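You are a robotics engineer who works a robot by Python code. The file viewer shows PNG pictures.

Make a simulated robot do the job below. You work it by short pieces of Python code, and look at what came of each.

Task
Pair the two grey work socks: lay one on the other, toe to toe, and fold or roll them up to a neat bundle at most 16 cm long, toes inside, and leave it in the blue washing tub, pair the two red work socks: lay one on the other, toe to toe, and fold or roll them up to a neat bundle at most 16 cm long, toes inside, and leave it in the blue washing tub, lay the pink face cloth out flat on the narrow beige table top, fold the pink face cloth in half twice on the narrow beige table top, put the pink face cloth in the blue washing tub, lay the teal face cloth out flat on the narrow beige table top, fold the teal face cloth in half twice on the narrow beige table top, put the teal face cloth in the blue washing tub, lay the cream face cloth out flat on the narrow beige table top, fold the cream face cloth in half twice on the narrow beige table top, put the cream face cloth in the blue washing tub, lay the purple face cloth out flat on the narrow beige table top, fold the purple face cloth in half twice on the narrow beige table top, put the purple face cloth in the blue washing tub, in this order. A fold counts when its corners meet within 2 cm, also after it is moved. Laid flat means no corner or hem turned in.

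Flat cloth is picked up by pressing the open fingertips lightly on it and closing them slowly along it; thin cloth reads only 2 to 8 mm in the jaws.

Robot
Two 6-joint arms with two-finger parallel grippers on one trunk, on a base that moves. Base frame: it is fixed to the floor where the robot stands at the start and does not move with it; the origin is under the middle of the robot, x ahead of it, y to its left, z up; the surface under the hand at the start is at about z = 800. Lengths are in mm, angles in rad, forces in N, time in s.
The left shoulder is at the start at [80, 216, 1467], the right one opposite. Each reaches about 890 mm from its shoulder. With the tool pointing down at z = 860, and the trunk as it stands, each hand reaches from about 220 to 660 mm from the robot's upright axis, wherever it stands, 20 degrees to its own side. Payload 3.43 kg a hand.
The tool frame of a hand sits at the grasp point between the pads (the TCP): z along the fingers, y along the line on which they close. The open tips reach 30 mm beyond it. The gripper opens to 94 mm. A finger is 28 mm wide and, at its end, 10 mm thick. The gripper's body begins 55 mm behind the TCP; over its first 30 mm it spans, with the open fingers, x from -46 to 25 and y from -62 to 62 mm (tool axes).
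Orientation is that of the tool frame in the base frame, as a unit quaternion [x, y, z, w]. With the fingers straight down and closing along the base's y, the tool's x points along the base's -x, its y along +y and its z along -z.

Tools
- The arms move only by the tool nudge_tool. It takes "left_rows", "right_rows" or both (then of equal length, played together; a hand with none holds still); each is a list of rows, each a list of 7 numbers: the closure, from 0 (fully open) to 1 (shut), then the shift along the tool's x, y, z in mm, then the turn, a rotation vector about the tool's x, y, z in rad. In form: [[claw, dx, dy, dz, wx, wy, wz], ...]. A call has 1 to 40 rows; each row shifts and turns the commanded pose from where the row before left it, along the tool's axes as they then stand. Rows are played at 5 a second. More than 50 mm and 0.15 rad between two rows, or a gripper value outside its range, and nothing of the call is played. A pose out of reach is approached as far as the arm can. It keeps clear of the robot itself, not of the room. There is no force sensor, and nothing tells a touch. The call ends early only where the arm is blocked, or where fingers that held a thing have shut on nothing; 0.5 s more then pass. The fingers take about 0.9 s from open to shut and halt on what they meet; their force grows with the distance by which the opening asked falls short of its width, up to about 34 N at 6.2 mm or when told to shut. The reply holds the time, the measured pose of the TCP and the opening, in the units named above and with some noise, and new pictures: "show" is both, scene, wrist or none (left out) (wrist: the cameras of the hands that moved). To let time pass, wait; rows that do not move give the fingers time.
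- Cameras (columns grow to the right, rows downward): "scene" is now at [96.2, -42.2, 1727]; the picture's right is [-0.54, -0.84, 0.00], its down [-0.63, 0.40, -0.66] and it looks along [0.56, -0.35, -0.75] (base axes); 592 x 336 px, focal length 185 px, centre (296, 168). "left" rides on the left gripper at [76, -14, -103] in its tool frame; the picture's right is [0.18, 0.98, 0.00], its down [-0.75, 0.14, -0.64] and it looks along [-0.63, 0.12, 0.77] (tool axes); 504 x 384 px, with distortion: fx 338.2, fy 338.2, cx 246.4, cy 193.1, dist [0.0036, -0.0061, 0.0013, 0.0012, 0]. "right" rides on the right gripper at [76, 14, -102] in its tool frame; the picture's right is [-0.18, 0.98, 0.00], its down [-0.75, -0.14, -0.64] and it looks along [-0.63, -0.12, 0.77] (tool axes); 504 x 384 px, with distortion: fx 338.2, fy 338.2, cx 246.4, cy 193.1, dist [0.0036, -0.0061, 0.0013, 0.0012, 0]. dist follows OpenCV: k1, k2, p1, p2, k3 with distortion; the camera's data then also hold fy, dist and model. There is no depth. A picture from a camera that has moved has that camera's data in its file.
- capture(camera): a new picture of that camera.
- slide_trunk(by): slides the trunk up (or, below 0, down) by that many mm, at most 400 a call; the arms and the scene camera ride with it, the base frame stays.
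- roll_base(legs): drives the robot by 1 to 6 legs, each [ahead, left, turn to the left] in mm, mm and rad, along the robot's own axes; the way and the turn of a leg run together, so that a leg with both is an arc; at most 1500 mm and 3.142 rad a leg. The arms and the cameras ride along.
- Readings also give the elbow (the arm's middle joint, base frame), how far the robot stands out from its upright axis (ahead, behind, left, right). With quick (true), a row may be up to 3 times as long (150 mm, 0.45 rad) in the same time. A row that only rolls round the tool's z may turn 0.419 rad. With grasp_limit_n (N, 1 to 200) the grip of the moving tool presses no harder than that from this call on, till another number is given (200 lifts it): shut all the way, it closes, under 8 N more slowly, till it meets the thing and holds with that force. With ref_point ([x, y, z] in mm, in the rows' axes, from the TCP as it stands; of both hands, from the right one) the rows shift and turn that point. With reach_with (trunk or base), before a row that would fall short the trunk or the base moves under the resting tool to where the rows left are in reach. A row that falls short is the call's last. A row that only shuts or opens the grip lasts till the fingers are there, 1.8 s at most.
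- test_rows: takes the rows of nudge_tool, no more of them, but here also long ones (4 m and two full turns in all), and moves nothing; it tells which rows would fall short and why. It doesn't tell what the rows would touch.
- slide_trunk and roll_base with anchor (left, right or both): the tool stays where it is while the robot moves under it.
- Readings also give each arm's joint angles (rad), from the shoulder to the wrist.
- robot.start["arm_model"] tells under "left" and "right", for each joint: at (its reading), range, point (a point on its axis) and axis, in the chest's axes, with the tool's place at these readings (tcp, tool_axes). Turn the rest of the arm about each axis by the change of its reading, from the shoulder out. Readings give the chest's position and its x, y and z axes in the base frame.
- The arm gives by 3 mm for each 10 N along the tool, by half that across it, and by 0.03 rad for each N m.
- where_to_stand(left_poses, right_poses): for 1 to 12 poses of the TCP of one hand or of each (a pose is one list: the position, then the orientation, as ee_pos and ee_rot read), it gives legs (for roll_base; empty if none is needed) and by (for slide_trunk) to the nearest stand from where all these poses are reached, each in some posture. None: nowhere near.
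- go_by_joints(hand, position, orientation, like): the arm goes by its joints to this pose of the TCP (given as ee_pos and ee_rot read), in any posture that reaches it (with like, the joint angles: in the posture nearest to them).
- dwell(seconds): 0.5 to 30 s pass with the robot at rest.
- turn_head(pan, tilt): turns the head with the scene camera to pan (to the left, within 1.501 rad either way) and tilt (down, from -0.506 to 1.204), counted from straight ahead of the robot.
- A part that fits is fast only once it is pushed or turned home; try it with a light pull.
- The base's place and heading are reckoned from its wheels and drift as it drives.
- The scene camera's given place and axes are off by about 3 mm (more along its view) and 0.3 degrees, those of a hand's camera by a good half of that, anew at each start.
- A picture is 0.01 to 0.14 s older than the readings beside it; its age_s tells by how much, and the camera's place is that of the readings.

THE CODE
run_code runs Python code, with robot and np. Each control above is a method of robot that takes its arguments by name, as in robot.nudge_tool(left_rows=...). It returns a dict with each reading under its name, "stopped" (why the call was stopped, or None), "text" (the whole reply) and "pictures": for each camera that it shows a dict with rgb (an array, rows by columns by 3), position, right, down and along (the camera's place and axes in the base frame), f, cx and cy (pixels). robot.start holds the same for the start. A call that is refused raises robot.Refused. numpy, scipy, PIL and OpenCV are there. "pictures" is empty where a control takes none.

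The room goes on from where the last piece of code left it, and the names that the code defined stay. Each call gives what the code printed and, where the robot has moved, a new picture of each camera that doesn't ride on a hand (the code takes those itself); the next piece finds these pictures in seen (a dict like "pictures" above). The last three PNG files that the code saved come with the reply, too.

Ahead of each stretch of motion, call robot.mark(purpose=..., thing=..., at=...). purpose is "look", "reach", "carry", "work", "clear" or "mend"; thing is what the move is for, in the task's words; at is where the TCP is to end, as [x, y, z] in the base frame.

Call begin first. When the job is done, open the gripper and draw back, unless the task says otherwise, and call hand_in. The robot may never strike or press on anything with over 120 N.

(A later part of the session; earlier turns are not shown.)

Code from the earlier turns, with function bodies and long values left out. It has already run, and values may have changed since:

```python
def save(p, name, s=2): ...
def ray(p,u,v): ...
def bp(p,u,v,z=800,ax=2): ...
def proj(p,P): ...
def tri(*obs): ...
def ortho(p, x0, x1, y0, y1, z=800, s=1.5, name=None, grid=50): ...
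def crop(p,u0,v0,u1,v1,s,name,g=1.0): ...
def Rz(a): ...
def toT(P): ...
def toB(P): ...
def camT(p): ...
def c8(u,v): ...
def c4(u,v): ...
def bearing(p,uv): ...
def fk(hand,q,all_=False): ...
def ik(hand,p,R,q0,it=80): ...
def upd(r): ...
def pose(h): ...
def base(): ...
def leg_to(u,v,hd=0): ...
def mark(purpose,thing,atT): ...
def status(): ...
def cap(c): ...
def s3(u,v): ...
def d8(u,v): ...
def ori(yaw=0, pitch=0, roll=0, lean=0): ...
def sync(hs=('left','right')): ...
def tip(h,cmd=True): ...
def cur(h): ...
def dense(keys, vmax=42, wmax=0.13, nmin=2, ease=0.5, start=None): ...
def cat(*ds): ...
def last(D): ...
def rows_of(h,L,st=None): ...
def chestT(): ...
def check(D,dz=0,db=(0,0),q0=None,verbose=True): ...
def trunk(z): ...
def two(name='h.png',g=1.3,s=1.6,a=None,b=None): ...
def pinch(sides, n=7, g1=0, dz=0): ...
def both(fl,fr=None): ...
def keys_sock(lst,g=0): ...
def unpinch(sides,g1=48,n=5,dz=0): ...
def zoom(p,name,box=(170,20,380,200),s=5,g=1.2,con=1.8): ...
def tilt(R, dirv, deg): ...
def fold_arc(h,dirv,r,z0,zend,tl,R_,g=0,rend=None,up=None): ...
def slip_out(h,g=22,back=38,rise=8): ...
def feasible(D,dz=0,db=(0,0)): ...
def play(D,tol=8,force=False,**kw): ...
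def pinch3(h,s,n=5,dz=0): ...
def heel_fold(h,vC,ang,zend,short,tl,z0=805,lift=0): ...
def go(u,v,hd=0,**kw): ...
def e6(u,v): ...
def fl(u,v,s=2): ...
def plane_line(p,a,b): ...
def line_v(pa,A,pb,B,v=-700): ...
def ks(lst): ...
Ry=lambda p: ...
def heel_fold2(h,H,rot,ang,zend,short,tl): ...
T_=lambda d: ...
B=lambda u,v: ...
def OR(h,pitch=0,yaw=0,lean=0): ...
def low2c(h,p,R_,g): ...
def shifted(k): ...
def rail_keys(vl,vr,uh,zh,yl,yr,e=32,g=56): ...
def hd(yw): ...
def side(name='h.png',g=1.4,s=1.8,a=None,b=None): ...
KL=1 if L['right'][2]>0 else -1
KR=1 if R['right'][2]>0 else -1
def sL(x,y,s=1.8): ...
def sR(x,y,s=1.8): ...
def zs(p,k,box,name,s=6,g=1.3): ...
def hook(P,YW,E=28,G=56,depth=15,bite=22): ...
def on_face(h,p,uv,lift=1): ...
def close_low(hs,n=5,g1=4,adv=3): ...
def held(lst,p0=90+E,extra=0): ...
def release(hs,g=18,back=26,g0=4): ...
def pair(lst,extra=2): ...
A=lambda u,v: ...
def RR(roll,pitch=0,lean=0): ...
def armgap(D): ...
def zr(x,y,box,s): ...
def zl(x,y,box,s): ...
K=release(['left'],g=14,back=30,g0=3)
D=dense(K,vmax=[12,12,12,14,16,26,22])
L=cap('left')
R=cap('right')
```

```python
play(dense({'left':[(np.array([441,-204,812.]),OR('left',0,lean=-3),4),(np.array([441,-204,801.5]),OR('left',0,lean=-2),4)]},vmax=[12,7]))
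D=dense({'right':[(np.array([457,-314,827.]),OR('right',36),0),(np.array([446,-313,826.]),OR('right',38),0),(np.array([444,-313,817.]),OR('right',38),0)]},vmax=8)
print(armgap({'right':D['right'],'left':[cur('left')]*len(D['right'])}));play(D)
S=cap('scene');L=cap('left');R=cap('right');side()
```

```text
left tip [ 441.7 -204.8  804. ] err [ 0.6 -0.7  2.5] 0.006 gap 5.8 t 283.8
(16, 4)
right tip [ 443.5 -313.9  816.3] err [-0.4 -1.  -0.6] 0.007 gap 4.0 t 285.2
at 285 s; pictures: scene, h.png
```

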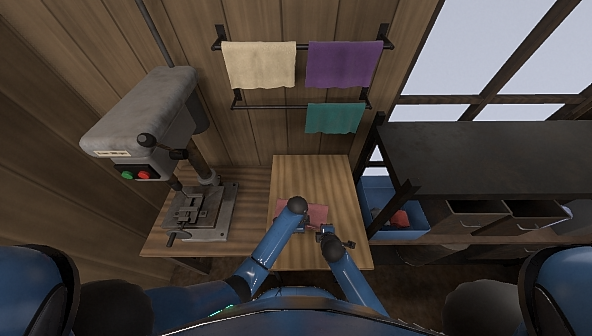

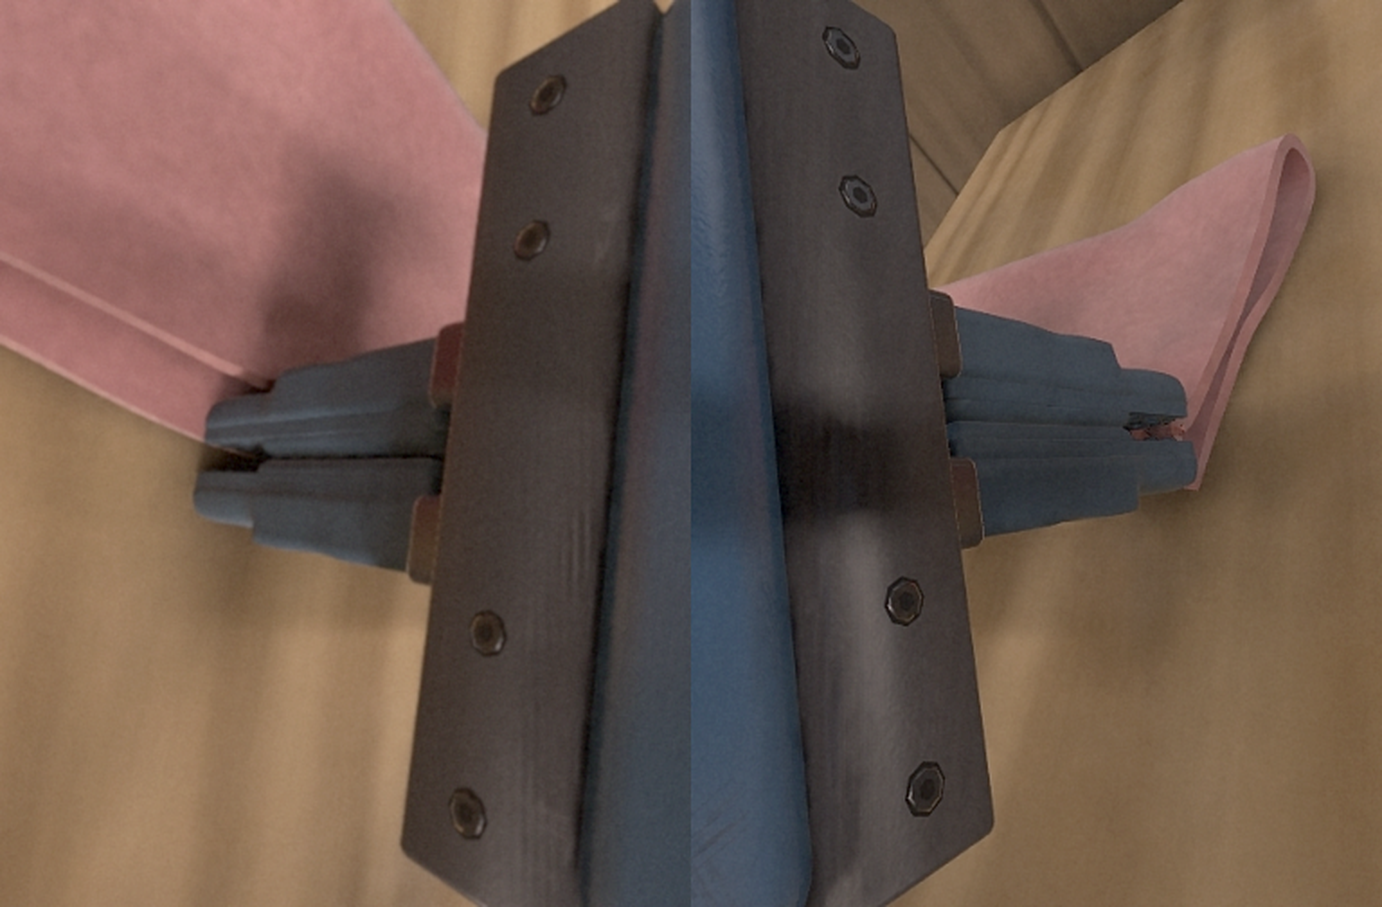

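```python
print('R low',bp(R,*sR(1195,486),808),bp(R,*sR(1195,486),811))
K=release(['right'],g=14,back=24,g0=4);K['right']+=[(np.array([415,-318,850.]),OR('right',30),20)]
K['left']=[cur('left')]*3+[(np.array([439,-203,820.]),OR('left',2),4),(np.array([435,-160,850.]),OR('left',10),20),(np.array([445,-112,860.]),OR('left',18),40)]
D=dense(K,vmax=[12,12,12,14,22,22]);check(D);print(armgap(D));mark('clear','pink face cloth',(400,-318,876));play(D)
S=cap('scene');L=cap('left');R=cap('right');side();ortho(S,380,720,-420,-40,805,2.5,'s.png')
```

```text
R low [ 434.61274024 -327.45783659  808.        ] [ 432.22163718 -329.27557214  811.        ]
right 9 rows; ik err max 0.0 @ 4 clear (46, 'table', 30) @ 0 dq 0.11 
  qmin [-0.53 -0.45  0.    1.96 -0.37 -1.25 -1.09] qmax [-0.46 -0.39  0.    2.13 -0.24 -0.99 -0.94]
left 9 rows; ik err max 0.0 @ 0 clear (84, 'table', 30) @ 0 dq 0.1 
  qmin [-0.62 -0.16  0.    1.59 -0.14 -1.74 -1.12] qmax [-0.47  0.1   0.    2.03  0.03 -1.58 -0.96]
(17, 0)
right tip [ 414.4 -318.2  849.4] err [-0.5 -0.3 -0.6] 0.005 gap 20.2 t 287.4
left tip [ 445.4 -112.1  861.5] err [0.3 0.1 1.5] 0.007 gap 40.3 t 287.4
at 287 s; pictures: scene, h.png, s.png
```

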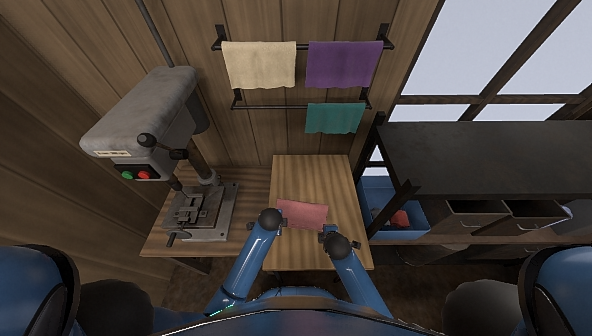

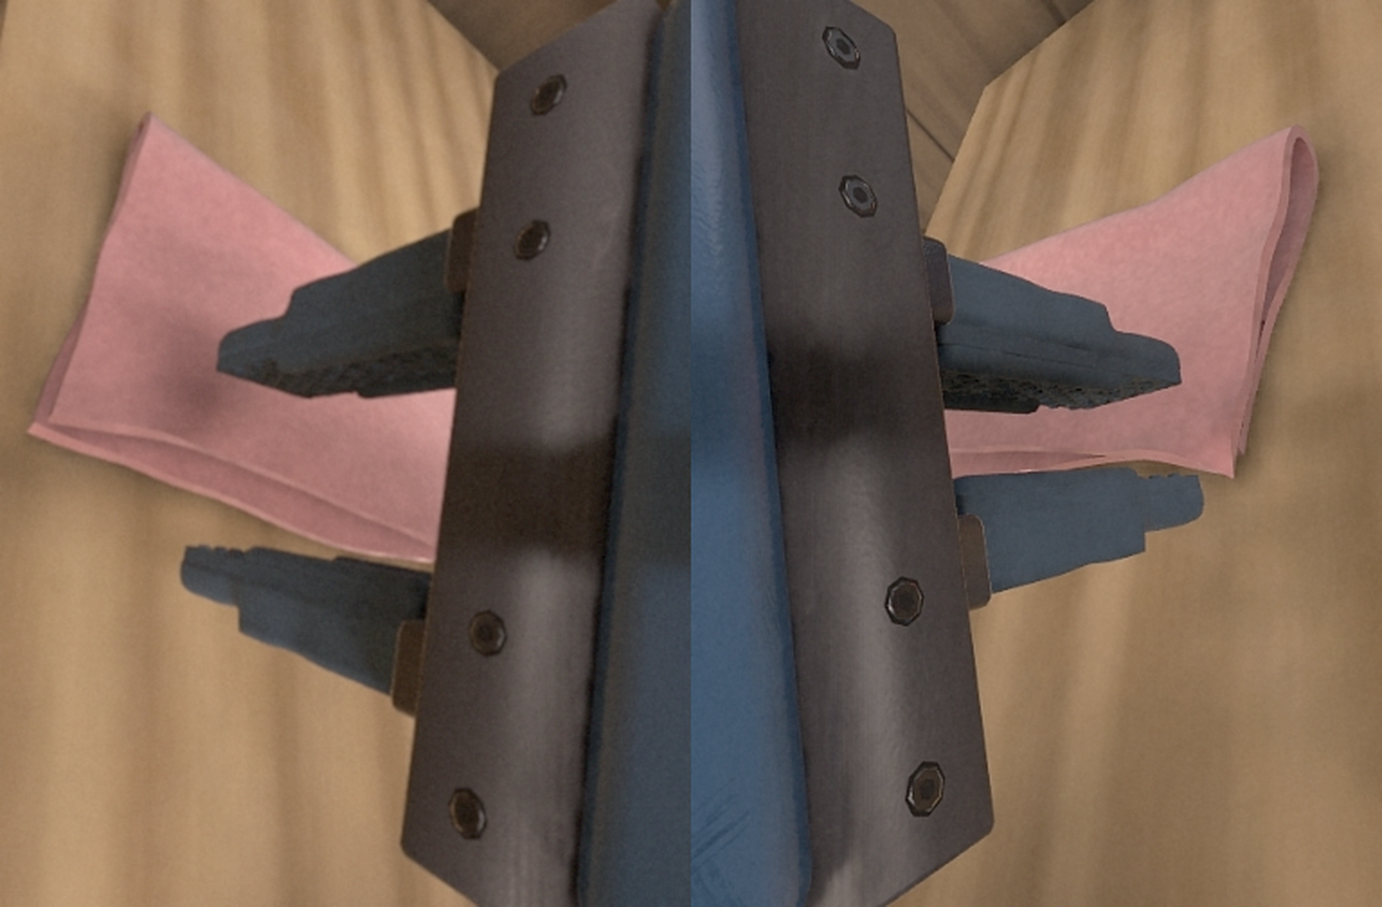

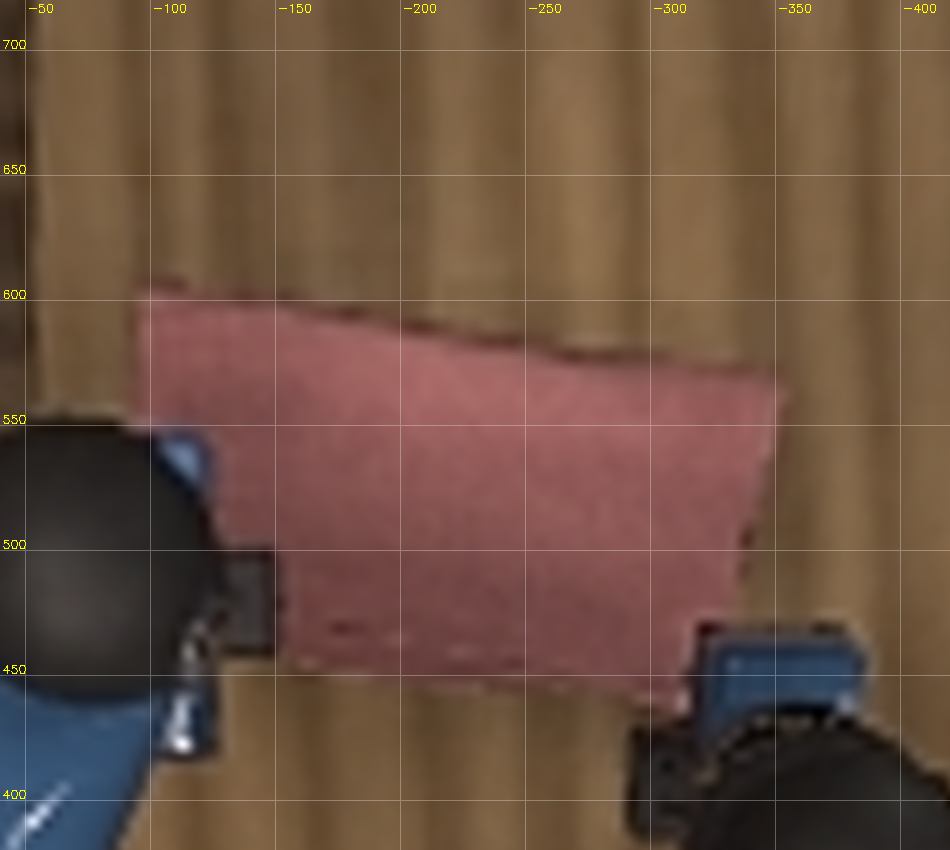

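```python
cLl=bp(L,*sL(33,430),809);cLt=bp(L,*sL(52,421),813);cRt=bp(R,*sR(1232,474),813);cRl=bp(R,*sR(1243,452),806)
print(cLl,cLt,cRt,cRl,'\nL edge',bp(L,*sL(85,305),806),'L crease',bp(L,*sL(149,114),819),'R edge',bp(R,*sR(1262,345),806),'R crease',bp(R,*sR(1298,127),820))
YA=-9;nA=hd(YA);dA=np.array([nA[1],-nA[0],0])
def RA(lean,pitch=0): return ori(yaw=YA,lean=lean,pitch=pitch)
E_=np.array([481,-334,0.]);g=44;c_=E_-dA*(g/2-6)
K={'left':[(np.array([468,-190,880.]),ori(yaw=-4,roll=-55,pitch=10),g),(c_-dA*30+[0,0,862],ori(yaw=-8,roll=-12,pitch=2,lean=4),g),(c_+[0,0,832],RA(6.5),g)],
   'right':[(np.array([385,-385,885.]),ori(roll=65,pitch=28),40),(np.array([365,-425,895.]),ori(roll=35,pitch=26),60),(np.array([362,-430,895.]),ori(roll=25,pitch=26),70)]}
D=dense(K,vmax=34,wmax=.14);check(D);print(armgap(D))
```

```text
[465.64453777 -76.00803763 809.        ] [467.81246095 -79.67551878 813.        ] [ 424.13908381 -326.64666895  813.        ] [ 435.38431212 -326.48350857  806.        ] 
L edge [514.04591842 -87.64372859 806.        ] L crease [595.30622442 -99.76256898 819.        ] R edge [ 475.0130456  -331.68828756  806.        ] R crease [ 560.06066795 -349.4600773   820.        ]
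left 12 rows; ik err max 0.0 @ 10 clear (107, 'table', 20) @ 11 dq 0.17 
  qmin [-0.78 -0.13  0.    1.15 -0.13 -1.81 -1.05] qmax [-0.49  0.48  0.    2.02 -0.08 -1.62  0.62]
right 12 rows; ik err max 0.0 @ 11 clear (64, 'post', 20) @ 11 dq 0.09 
  qmin [-0.43 -0.59  0.    2.17 -0.22 -1.36 -1.07] qmax [ 0.14 -0.44  0.    2.39  0.06 -1.26 -0.57]
(48, 11)
at 287 s; pictures: none, as the robot has not moved
```

```python
mark('reach','pink face cloth',c_+[0,0,832]);play(D)
S=cap('scene');L=cap('left');R=cap('right');two()
for nm,P in(('edge',E_+[0,0,806]),('corner',[430,-326,808])): print(nm,(np.array([503,383])-proj(L,P)[0])*1.6)
```

```text
left tip [ 483.2 -318.6  834.7] err [-0.5 -0.3  2.7] 0.006 gap 43.6 t 290.4
right tip [ 361.5 -430.2  894. ] err [-0.5 -0.3 -1. ] 0.005 gap 70.2 t 290.4
edge [468.91976877 450.42200626]
corner [444.82134902 635.35522775]
at 290 s; pictures: scene, h.png
```

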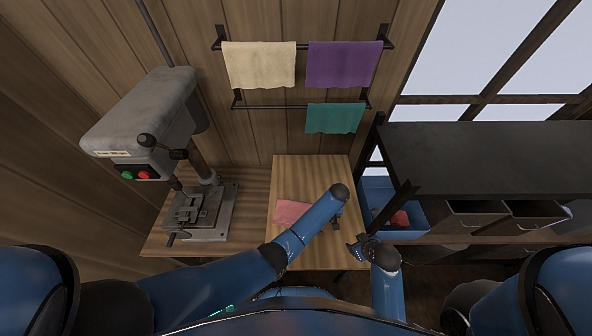

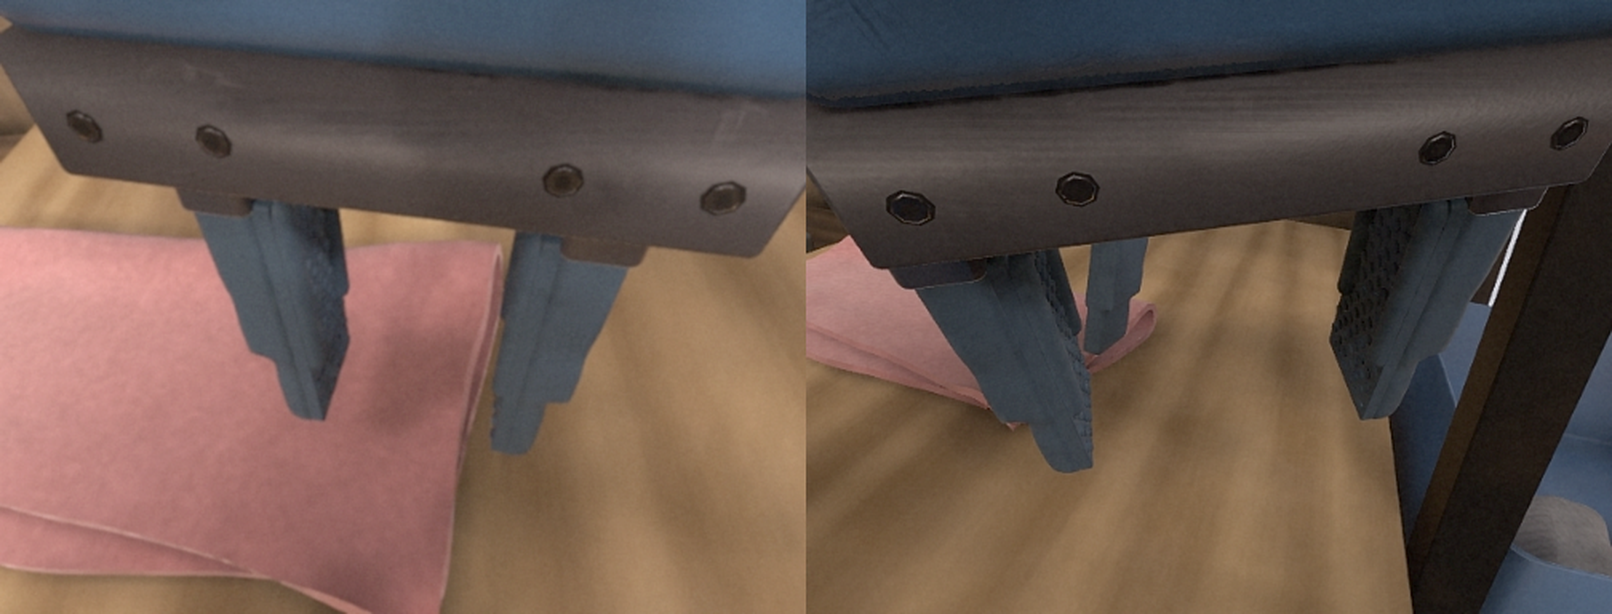

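```python
play(dense({'left':[(c_+[0,0,812],RA(6.5),g),(c_+[0,0,800.5],RA(6.5),g)]},vmax=[14,7]))
play(pinch3('left',1,n=5))
L=cap('left');R=cap('right');two();zoom(L,'a.png',box=(150,20,380,230),s=4,con=1.3)
```

```text
left tip [ 483.8 -318.8  804.1] err [ 0.1 -0.6  3.6] 0.007 gap 43.6 t 291.7
left tip [ 487.1 -301.6  806.1] err [ 0.6 -1.5  3.5] 0.007 gap 12.2 t 293.2
at 293 s; pictures: scene, h.png, a.png
```

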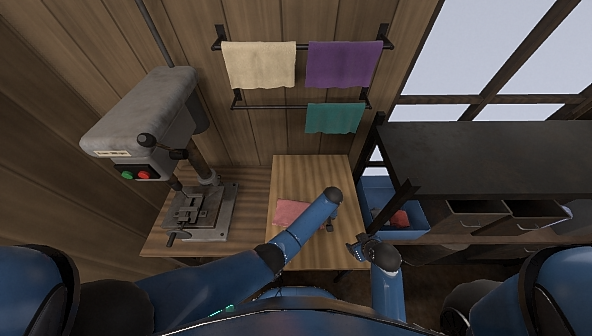

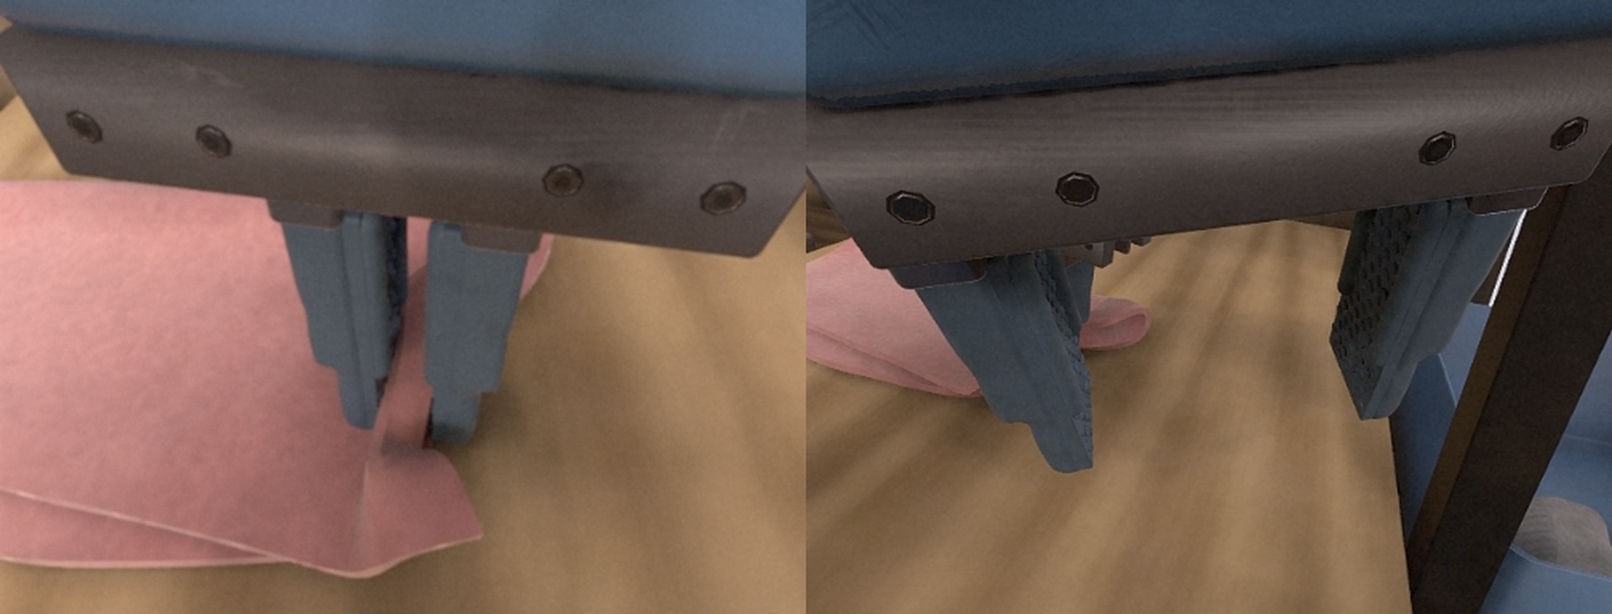

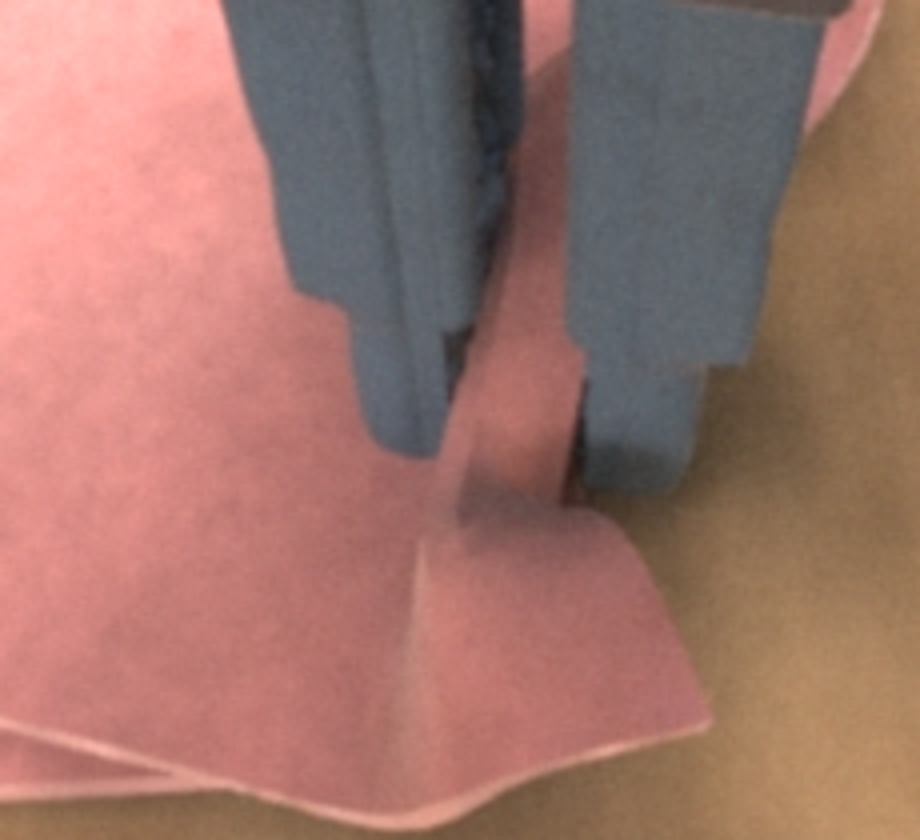

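```python
ER=np.array([481,-332.7,0]);EL=np.array([518,-88,0]);Ls=np.linalg.norm(EL-ER);e_=(EL-ER)/Ls
def PS(s,z): return ER+e_*s+[0,0,800+z]
path=[(46,26,4),(82,60,0),(124,92,-10),(158,88,-25),(187,63,-36),(204,41,-41)]
D=dense({'left':[(PS(s,z),RA(l),0) for s,z,l in path]},vmax=[16,24,24,22,20,16],wmax=.12);check(D)
mark('work','pink face cloth',PS(204,63));play(D)
S=cap('scene');L=cap('left');R=cap('right');two();ortho(S,380,720,-420,-40,805,2.5,'s.png')
```

```text
left 14 rows; ik err max 0.0 @ 8 clear (64, 'table', 24) @ 13 dq 0.13 
  qmin [-0.75  0.18  0.    1.14 -0.09 -1.87 -0.09] qmax [-0.    0.44  0.    1.69  0.71 -1.63  0.58]
left tip [ 511.3 -131.7  843.2] err [-0.4 -0.8  2.3] 0.007 gap 11.2 t 296.5
at 296 s; pictures: scene, h.png, s.png
```

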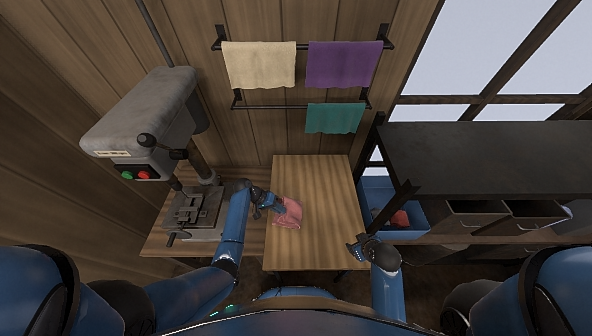

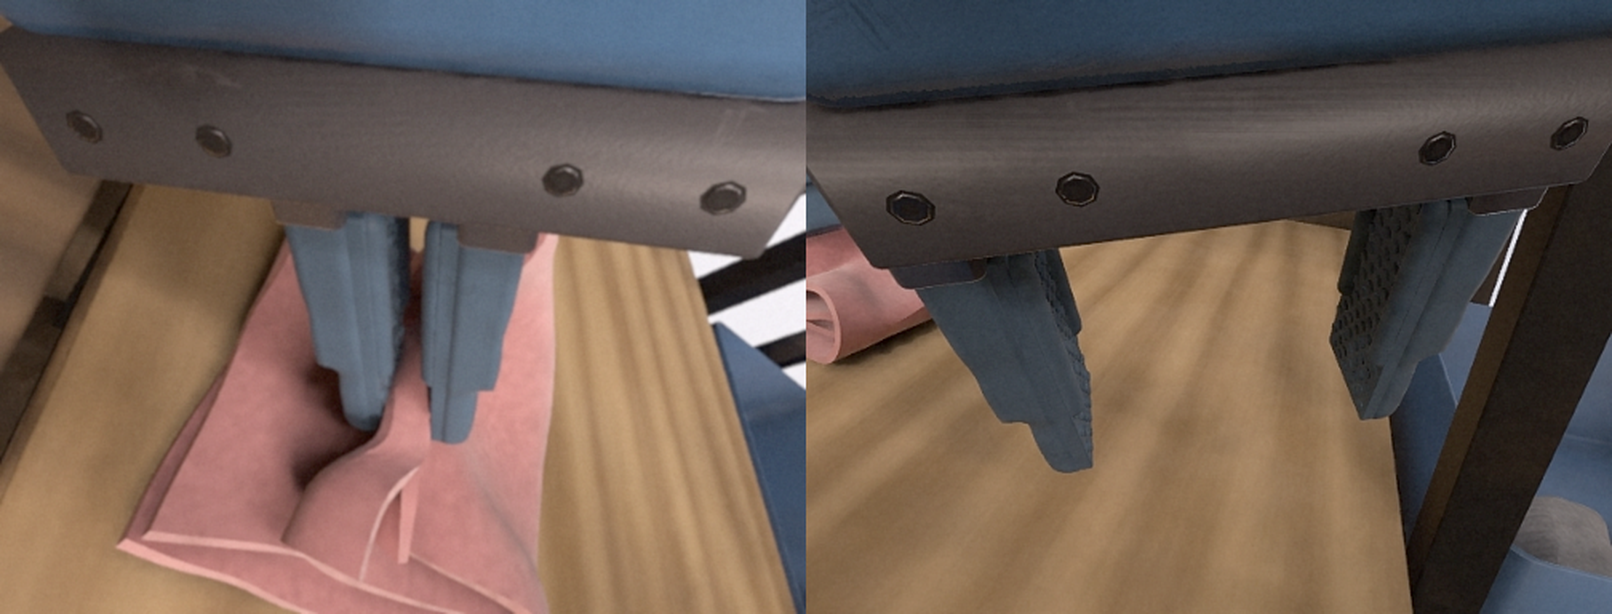

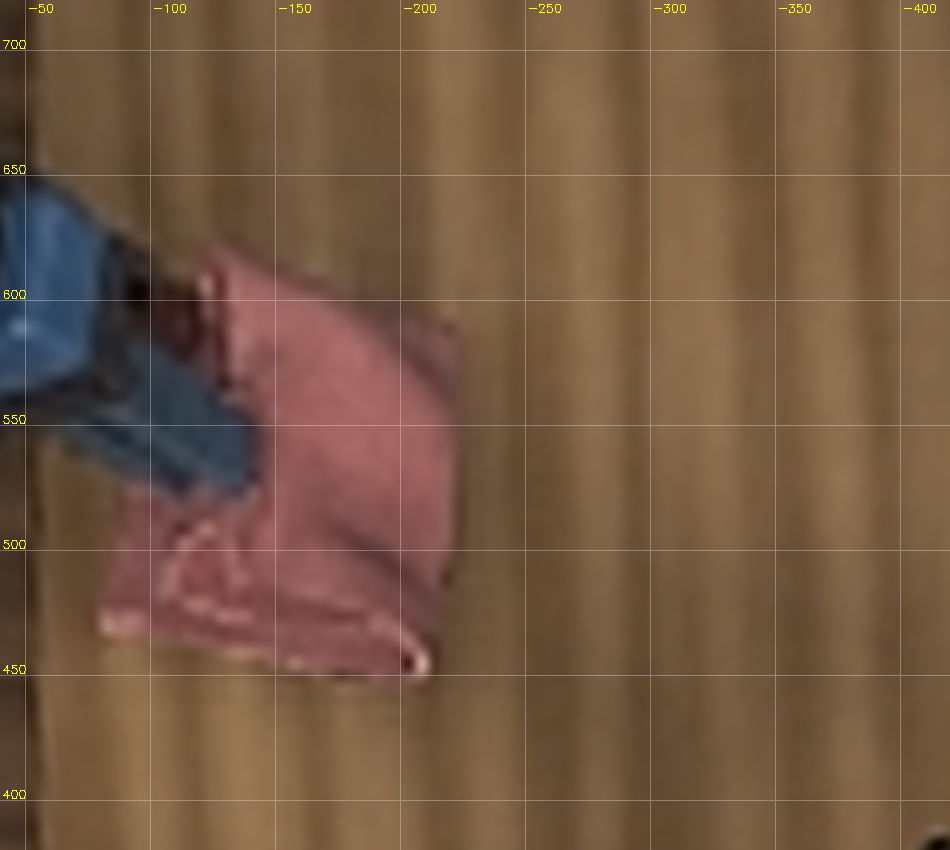

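```python
def tL(x,y,s=1.6): return (503-((x+.5)/s-.5),383-((y+.5)/s-.5))
def tR(x,y,s=1.6): return (503-((x+.5)/s-.5-504),383-((y+.5)/s-.5))
print(bp(L,*tL(122,545),809),bp(L,*tL(150,535),813),bp(L,*tL(220,378),806))
D=dense({'left':[(PS(211,29),RA(-42),0),(PS(214,19.5),RA(-42),0)]},vmax=9);play(D)
mark('clear','pink face cloth',PS(290,60))
K=release(['left'],g=34,back=56,g0=11)
D=dense(K,vmax=[12,12,12,14,16]);check(D);play(D)
S=cap('scene');L=cap('left');R=cap('right');two();ortho(S,380,720,-420,-40,805,2.5,'s.png')
```

```text
[467.41802914 -78.83489917 809.        ] [469.83630952 -83.03451045 813.        ] [514.95302767 -90.8094568  806.        ]
left tip [ 513.1 -121.7  821.1] err [ 0.1 -0.5  1.5] 0.007 gap 11.2 t 297.6
left 7 rows; ik err max 0.0 @ 0 clear (16, 'drilltab', 17) @ 6 dq 0.03 
  qmin [ 0.01  0.2   0.    1.34  0.71 -1.77 -0.22] qmax [ 0.14  0.23  0.    1.37  0.72 -1.67 -0.13]
left tip [520.9 -74.4 838.9] err [ 0.5 -0.1  1.6] 0.007 gap 33.8 t 299.4
at 299 s; pictures: scene, h.png, s.png
```

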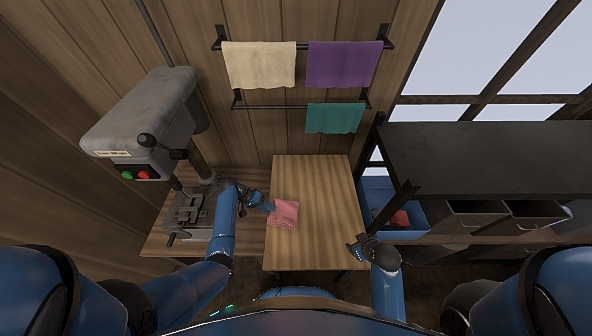

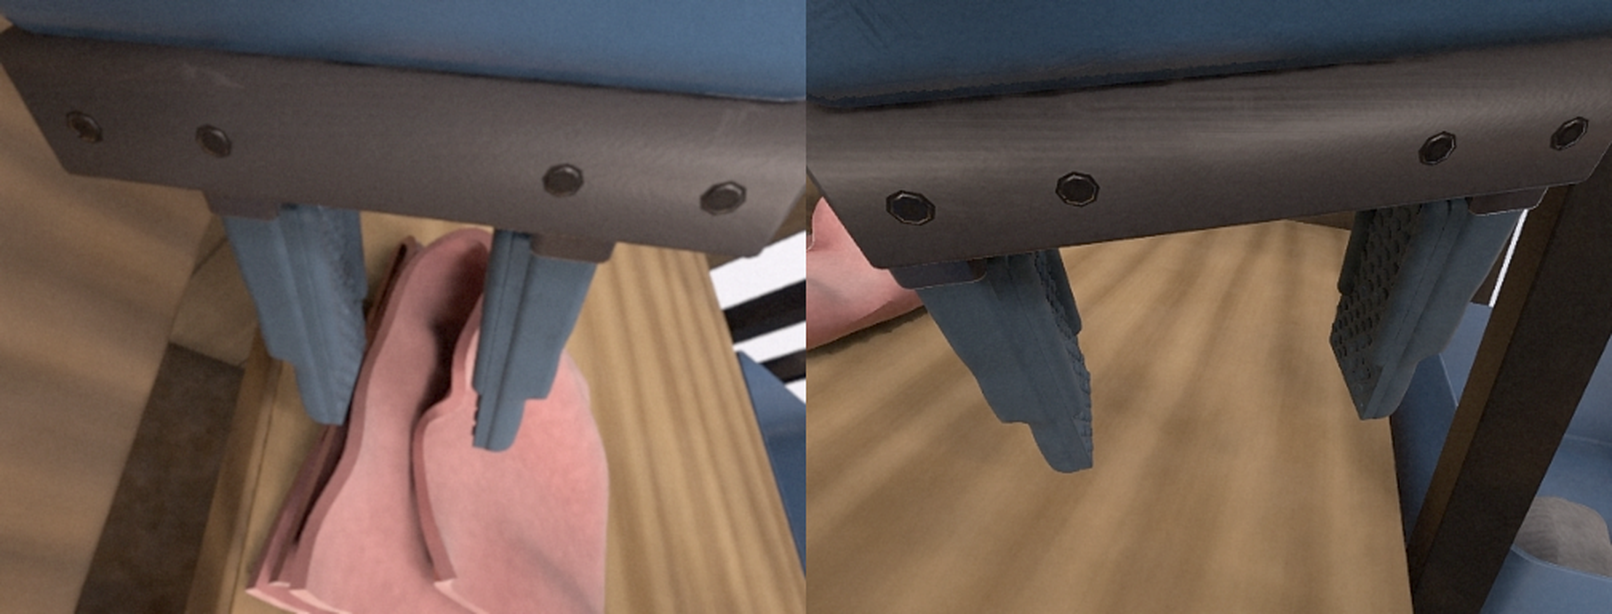

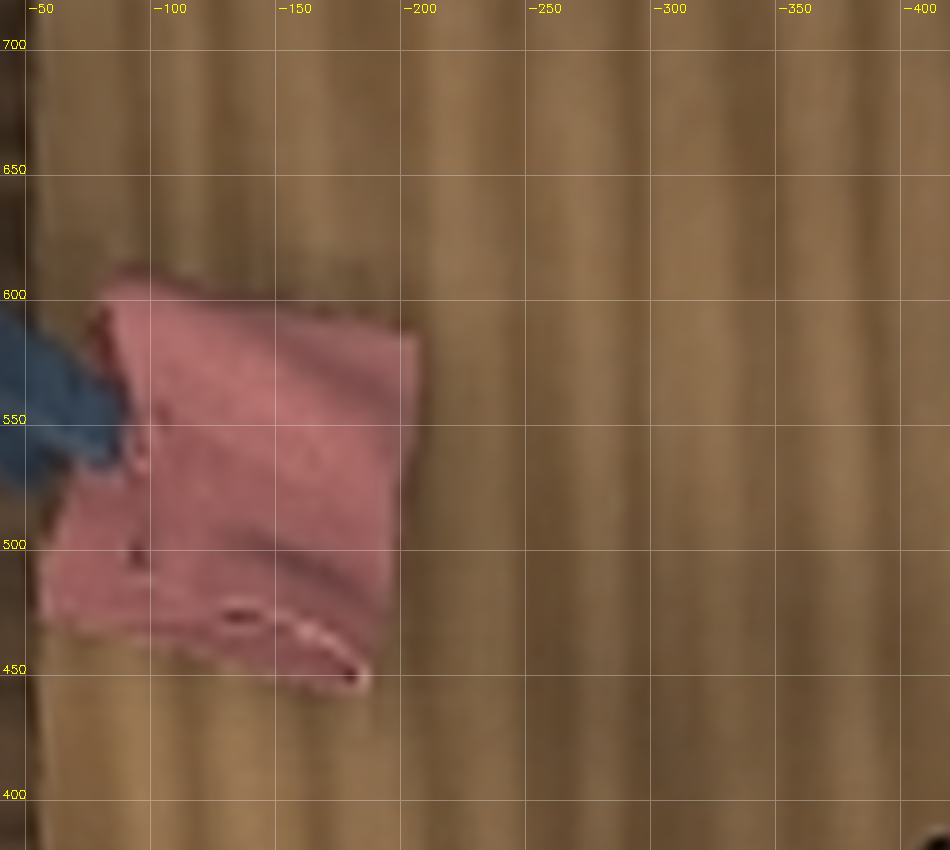

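```python
L0=L;S0=S
K={'right':[(np.array([395,-300,885.]),ori(roll=10,pitch=32,yaw=8),85),(np.array([425,-165,865.]),ori(pitch=40,yaw=15),90)]}
D=dense(K,vmax=36);check(D);print(armgap({'right':D['right'],'left':[cur('left')]*len(D['right'])}))
mark('reach','pink face cloth',(405,-170,888));play(D)
S=cap('scene');L=cap('left');R=cap('right');two();zoom(R,'a.png',box=(60,0,440,230),s=4,con=1.2)
```

```text
right 9 rows; ik err max 0.0 @ 1 clear (75, 'post', 20) @ 0 dq 0.23 
  qmin [-0.89 -0.59  0.    1.99 -0.42 -1.34 -0.45] qmax [ 0.04 -0.25  0.    2.39  0.03 -1.17  0.68]
(91, 8)
right tip [ 425.4 -165.4  864. ] err [ 0.6 -0.3 -0.9] 0.008 gap 88.2 t 301.8
at 302 s; pictures: scene, h.png, a.png
```

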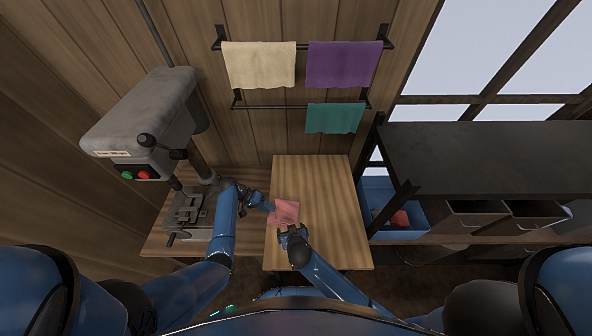

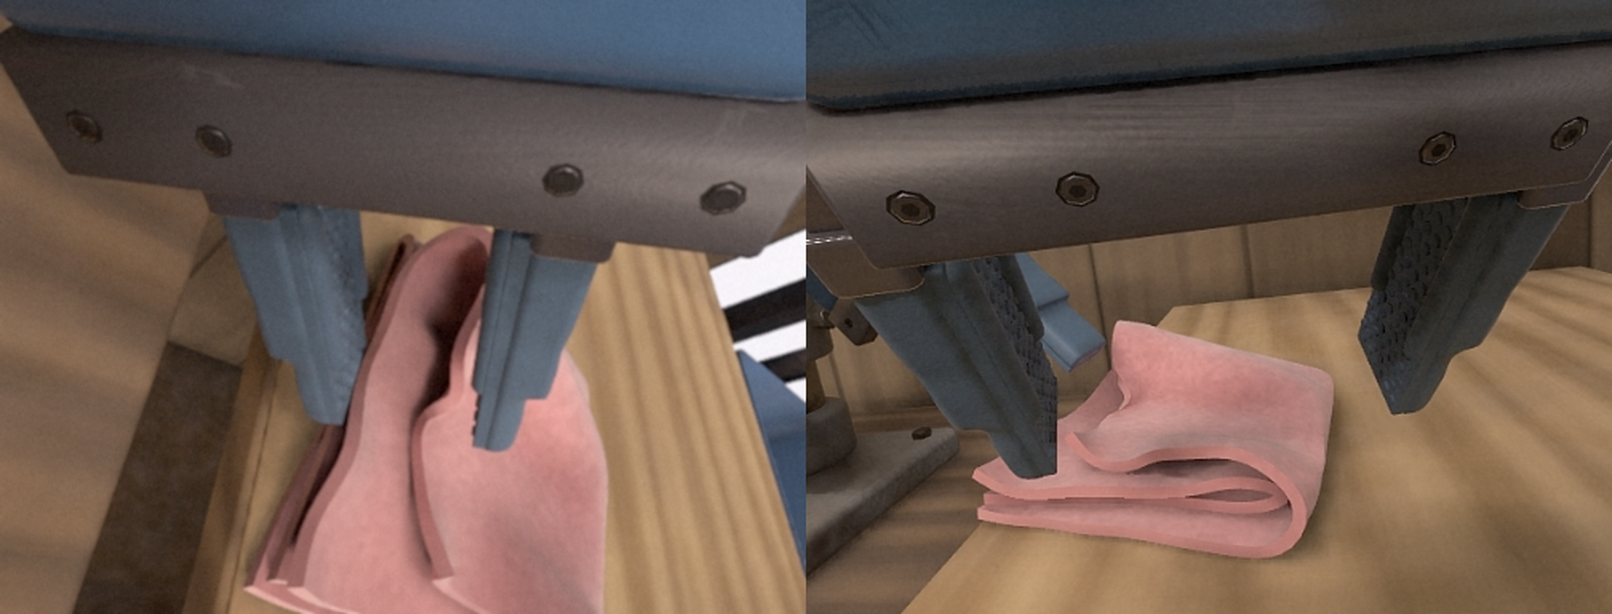

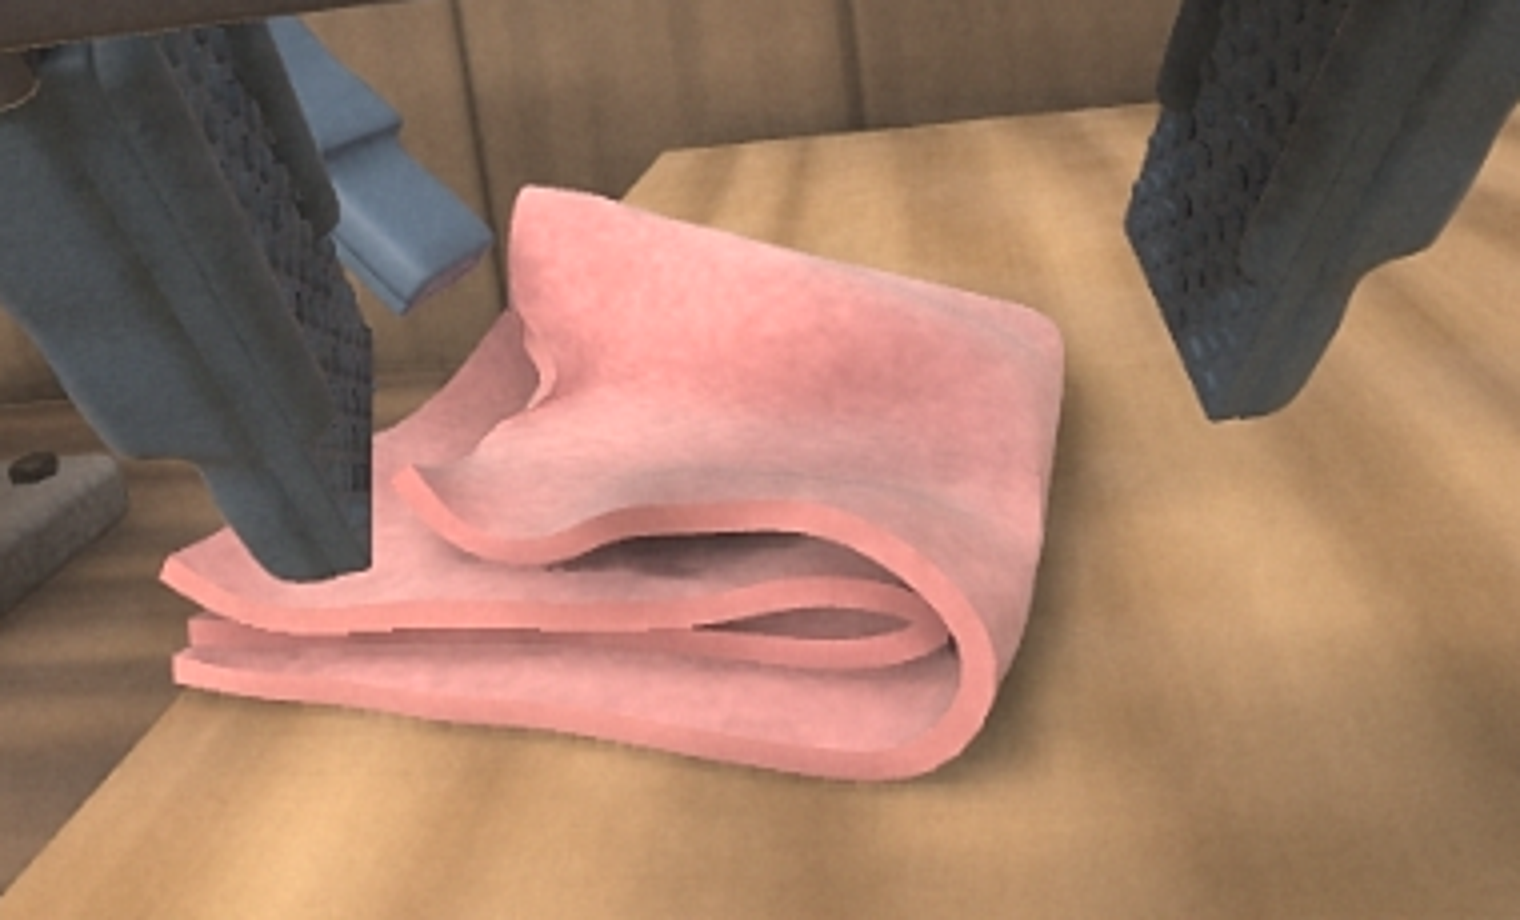

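```python
def zz(x,y,box,s): return (box[2]-1-((x+.5)/s-.5),box[3]-1-((y+.5)/s-.5))
bx=(60,0,440,230)
for nm,a,b in(('L1',(250,591),(174,668)),('L2',(274,582),(189,632)),('L3',(296,588),(164,572)),('L4',(443,580),(402,476)),('L4 mid',(443,402),(545,385)),('crease4',(470,230),(525,190))):
    print(nm,*tri((L,*tL(*a)),(R,*zz(*b,bx,4))))
for nm,b in(('valley',(520,550)),('looptop',(790,515)),('apex',(978,660)),('inner apex',(945,630))):
    print(nm,bp(R,*zz(*b,bx,4),455,0),bp(R,*zz(*b,bx,4),445,0),bp(R,*zz(*b,bx,4),465,0))
```

```text
L1 [470.43866387 -55.49009077 805.06490668] [array([ 1.6, -1.2]), array([-0.9,  0.8])]
L2 [472.38658615 -58.4608706  810.50323623] [array([ 2.3, -1.8]), array([-1.3,  1.2])]
L3 [470.45014416 -57.89463671 822.39313571] [array([ 2.7, -2. ]), array([-1.5,  1.3])]
L4 [476.98429396 -96.41538576 832.65040423] [array([ 0.6, -0.3]), array([-0.2,  0.4])]
L4 mid [ 532.41219555 -102.6019147   824.95239723] [array([-0.8,  0.4]), array([ 0.3, -0.5])]
crease4 [582.63524947 -87.36643714 853.29627531] [array([-3. ,  1.5]), array([ 0.7, -1.8])]
valley [ 455.         -122.11035348  829.76111737] [ 445.         -125.99212114  834.89011705] [ 465.         -118.22858582  824.63211768]
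looptop [ 455.         -161.23159863  832.66579492] [ 445.         -162.82903789  837.6251876 ] [ 465.         -159.63415937  827.70640224]
apex [ 455.         -184.88957096  809.35941248] [ 445.        -185.1055977  815.679688 ] [ 465.         -184.67354423  803.03913696]
inner apex [ 455.         -180.77744632  814.1664548 ] [ 445.         -181.2335841   820.20604234] [ 465.         -180.32130853  808.12686727]
at 302 s; pictures: none, as the robot has not moved
```

```python
Rl=RA(-42);yv=Rl[:,1]*np.sign(Rl[2,1]);g=26
low=np.array([490,-111,821.0])
K={'left':[(np.array([497,-84,825.5])+yv*g/2,Rl,g),(np.array([492,-96,821.5])+yv*g/2,Rl,g),(low+yv*g/2,Rl,g)]}
D=dense(K,vmax=[14,9,8]);check(D);print(armgap({'left':D['left'],'right':[cur('right')]*len(D['left'])}))
mark('mend','pink face cloth',low+[0,15,30]);play(D)
L=cap('left');R=cap('right');two();zoom(R,'a.png',box=(60,0,440,230),s=4,con=1.2)
```

```text
left 7 rows; ik err max 0.0 @ 6 clear (20, 'drilltab', 17) @ 0 dq 0.04 
  qmin [ 0.03  0.13  0.    1.38  0.71 -1.77 -0.21] qmax [ 0.13  0.21  0.    1.46  0.73 -1.71 -0.13]
(56, 6)
left tip [ 489.  -120.9  831.5] err [ 0.6 -0.3  1.8] 0.006 gap 25.9 t 303.5
at 304 s; pictures: scene, h.png, a.png
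```

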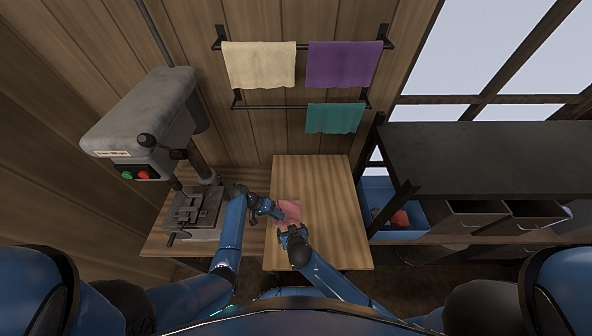

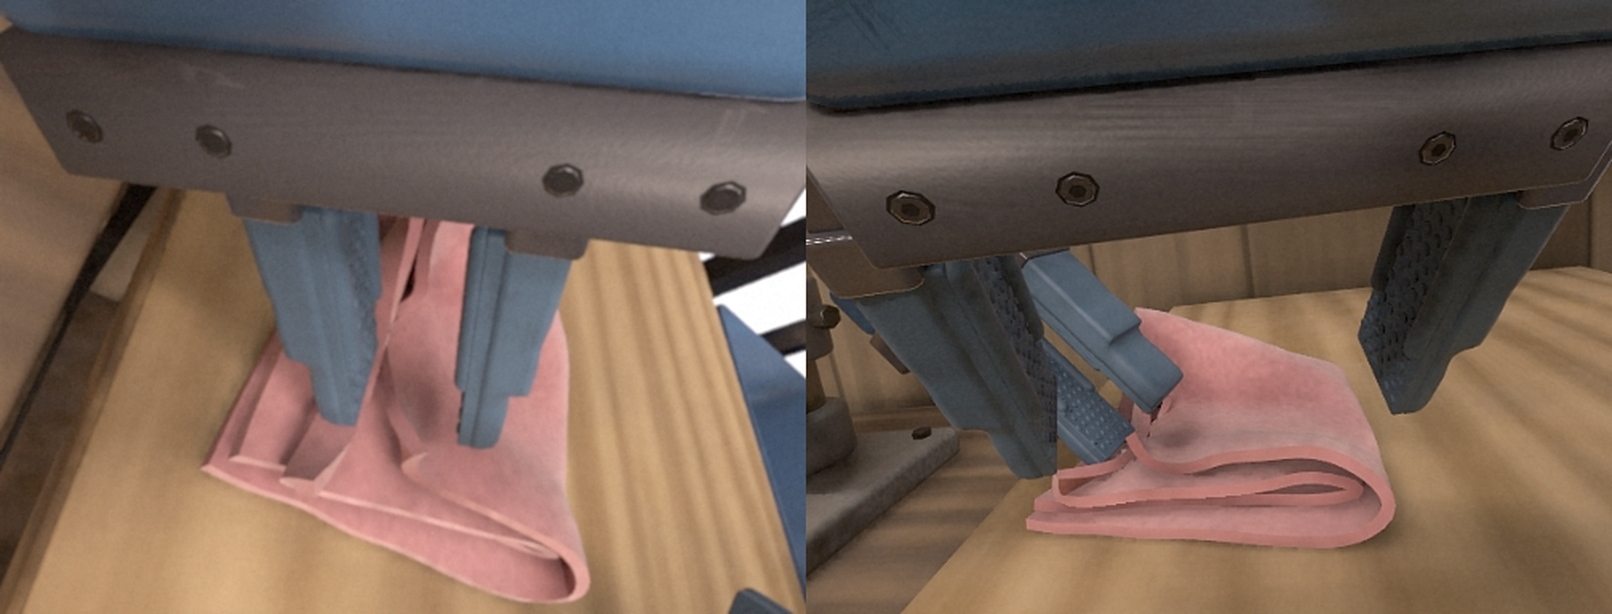

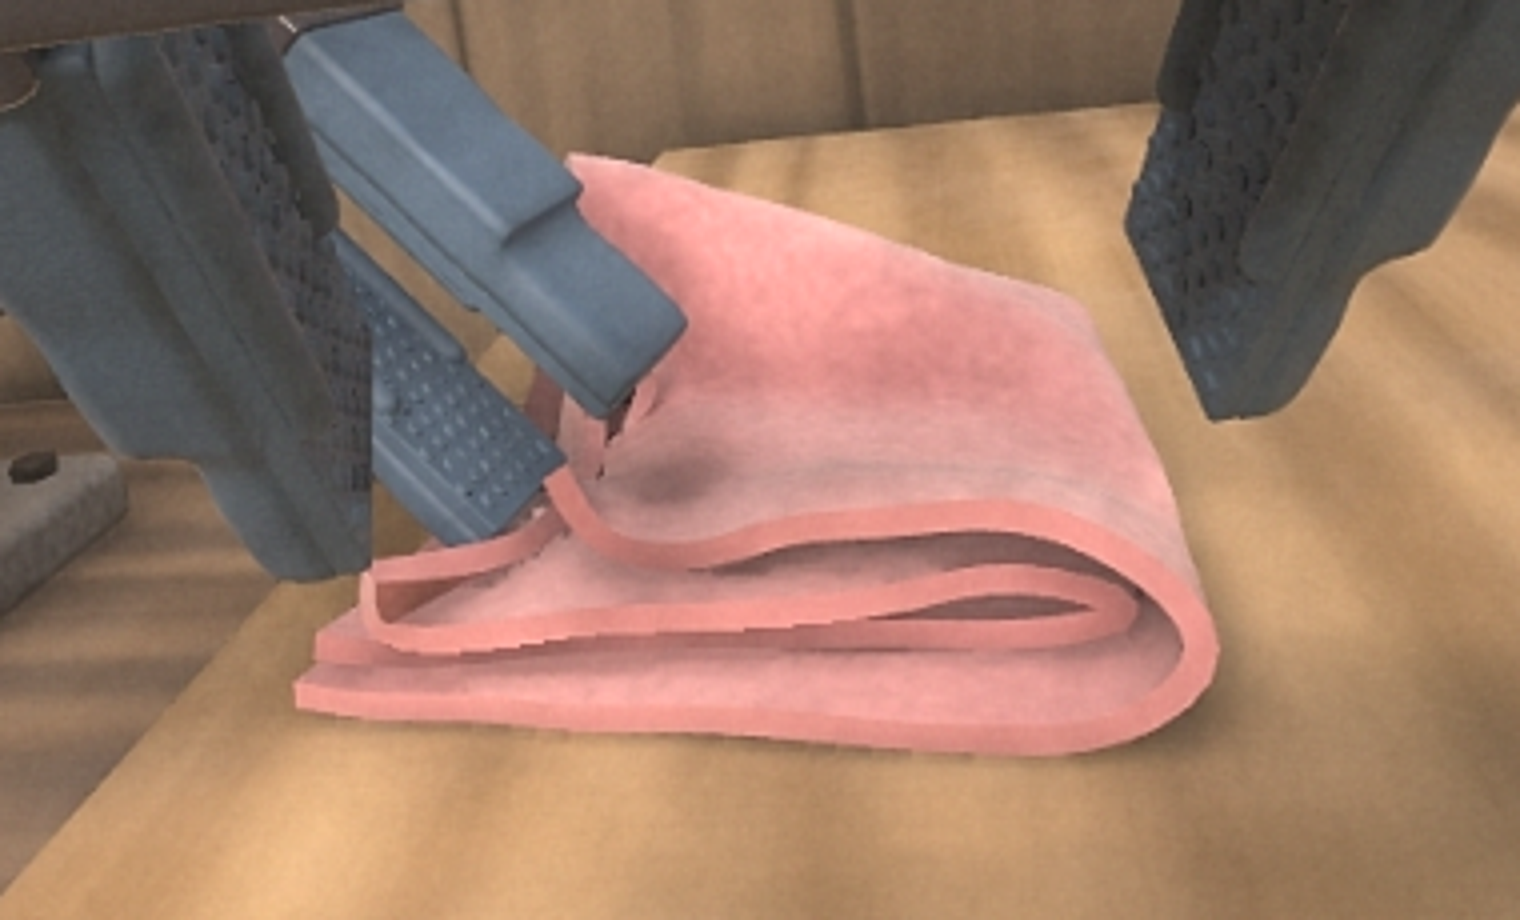

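```python
zoom(L,'b.png',box=(180,20,400,230),s=5,con=1.3)
for nm,a,b in(('L1',(205,468),(297,696)),('L2',(234,458),(318,650)),('L3',(283,482),(366,578)),('L4',(420,457),(556,475))):
    print(nm,*tri((L,*tL(*a)),(R,*zz(*b,bx,4))))
print(low,[(np.array([439,229])-proj(R,low+[du,0,1.5])[0])*4 for du in(-14,0,14)])
```

```text
L1 [463.74545576 -79.72743017 803.39870258] [array([ 1.8, -1. ]), array([-1.,  1.])]
L2 [465.85282493 -83.6113551  810.00227109] [array([ 2.2, -1.3]), array([-1.2,  1.2])]
L3 [461.52100216 -93.77140507 822.1688223 ] [array([-3.3,  2. ]), array([ 1.7, -1.8])]
L4 [ 471.88033433 -123.80471328  833.88778512] [array([ 1.6, -0.8]), array([-0.7,  1.1])]
[ 490. -111.  821.] [array([497.04730301, 529.1607228 ]), array([522.71532934, 489.57928991]), array([545.49713446, 454.4398823 ])]
at 304 s; pictures: b.png
```

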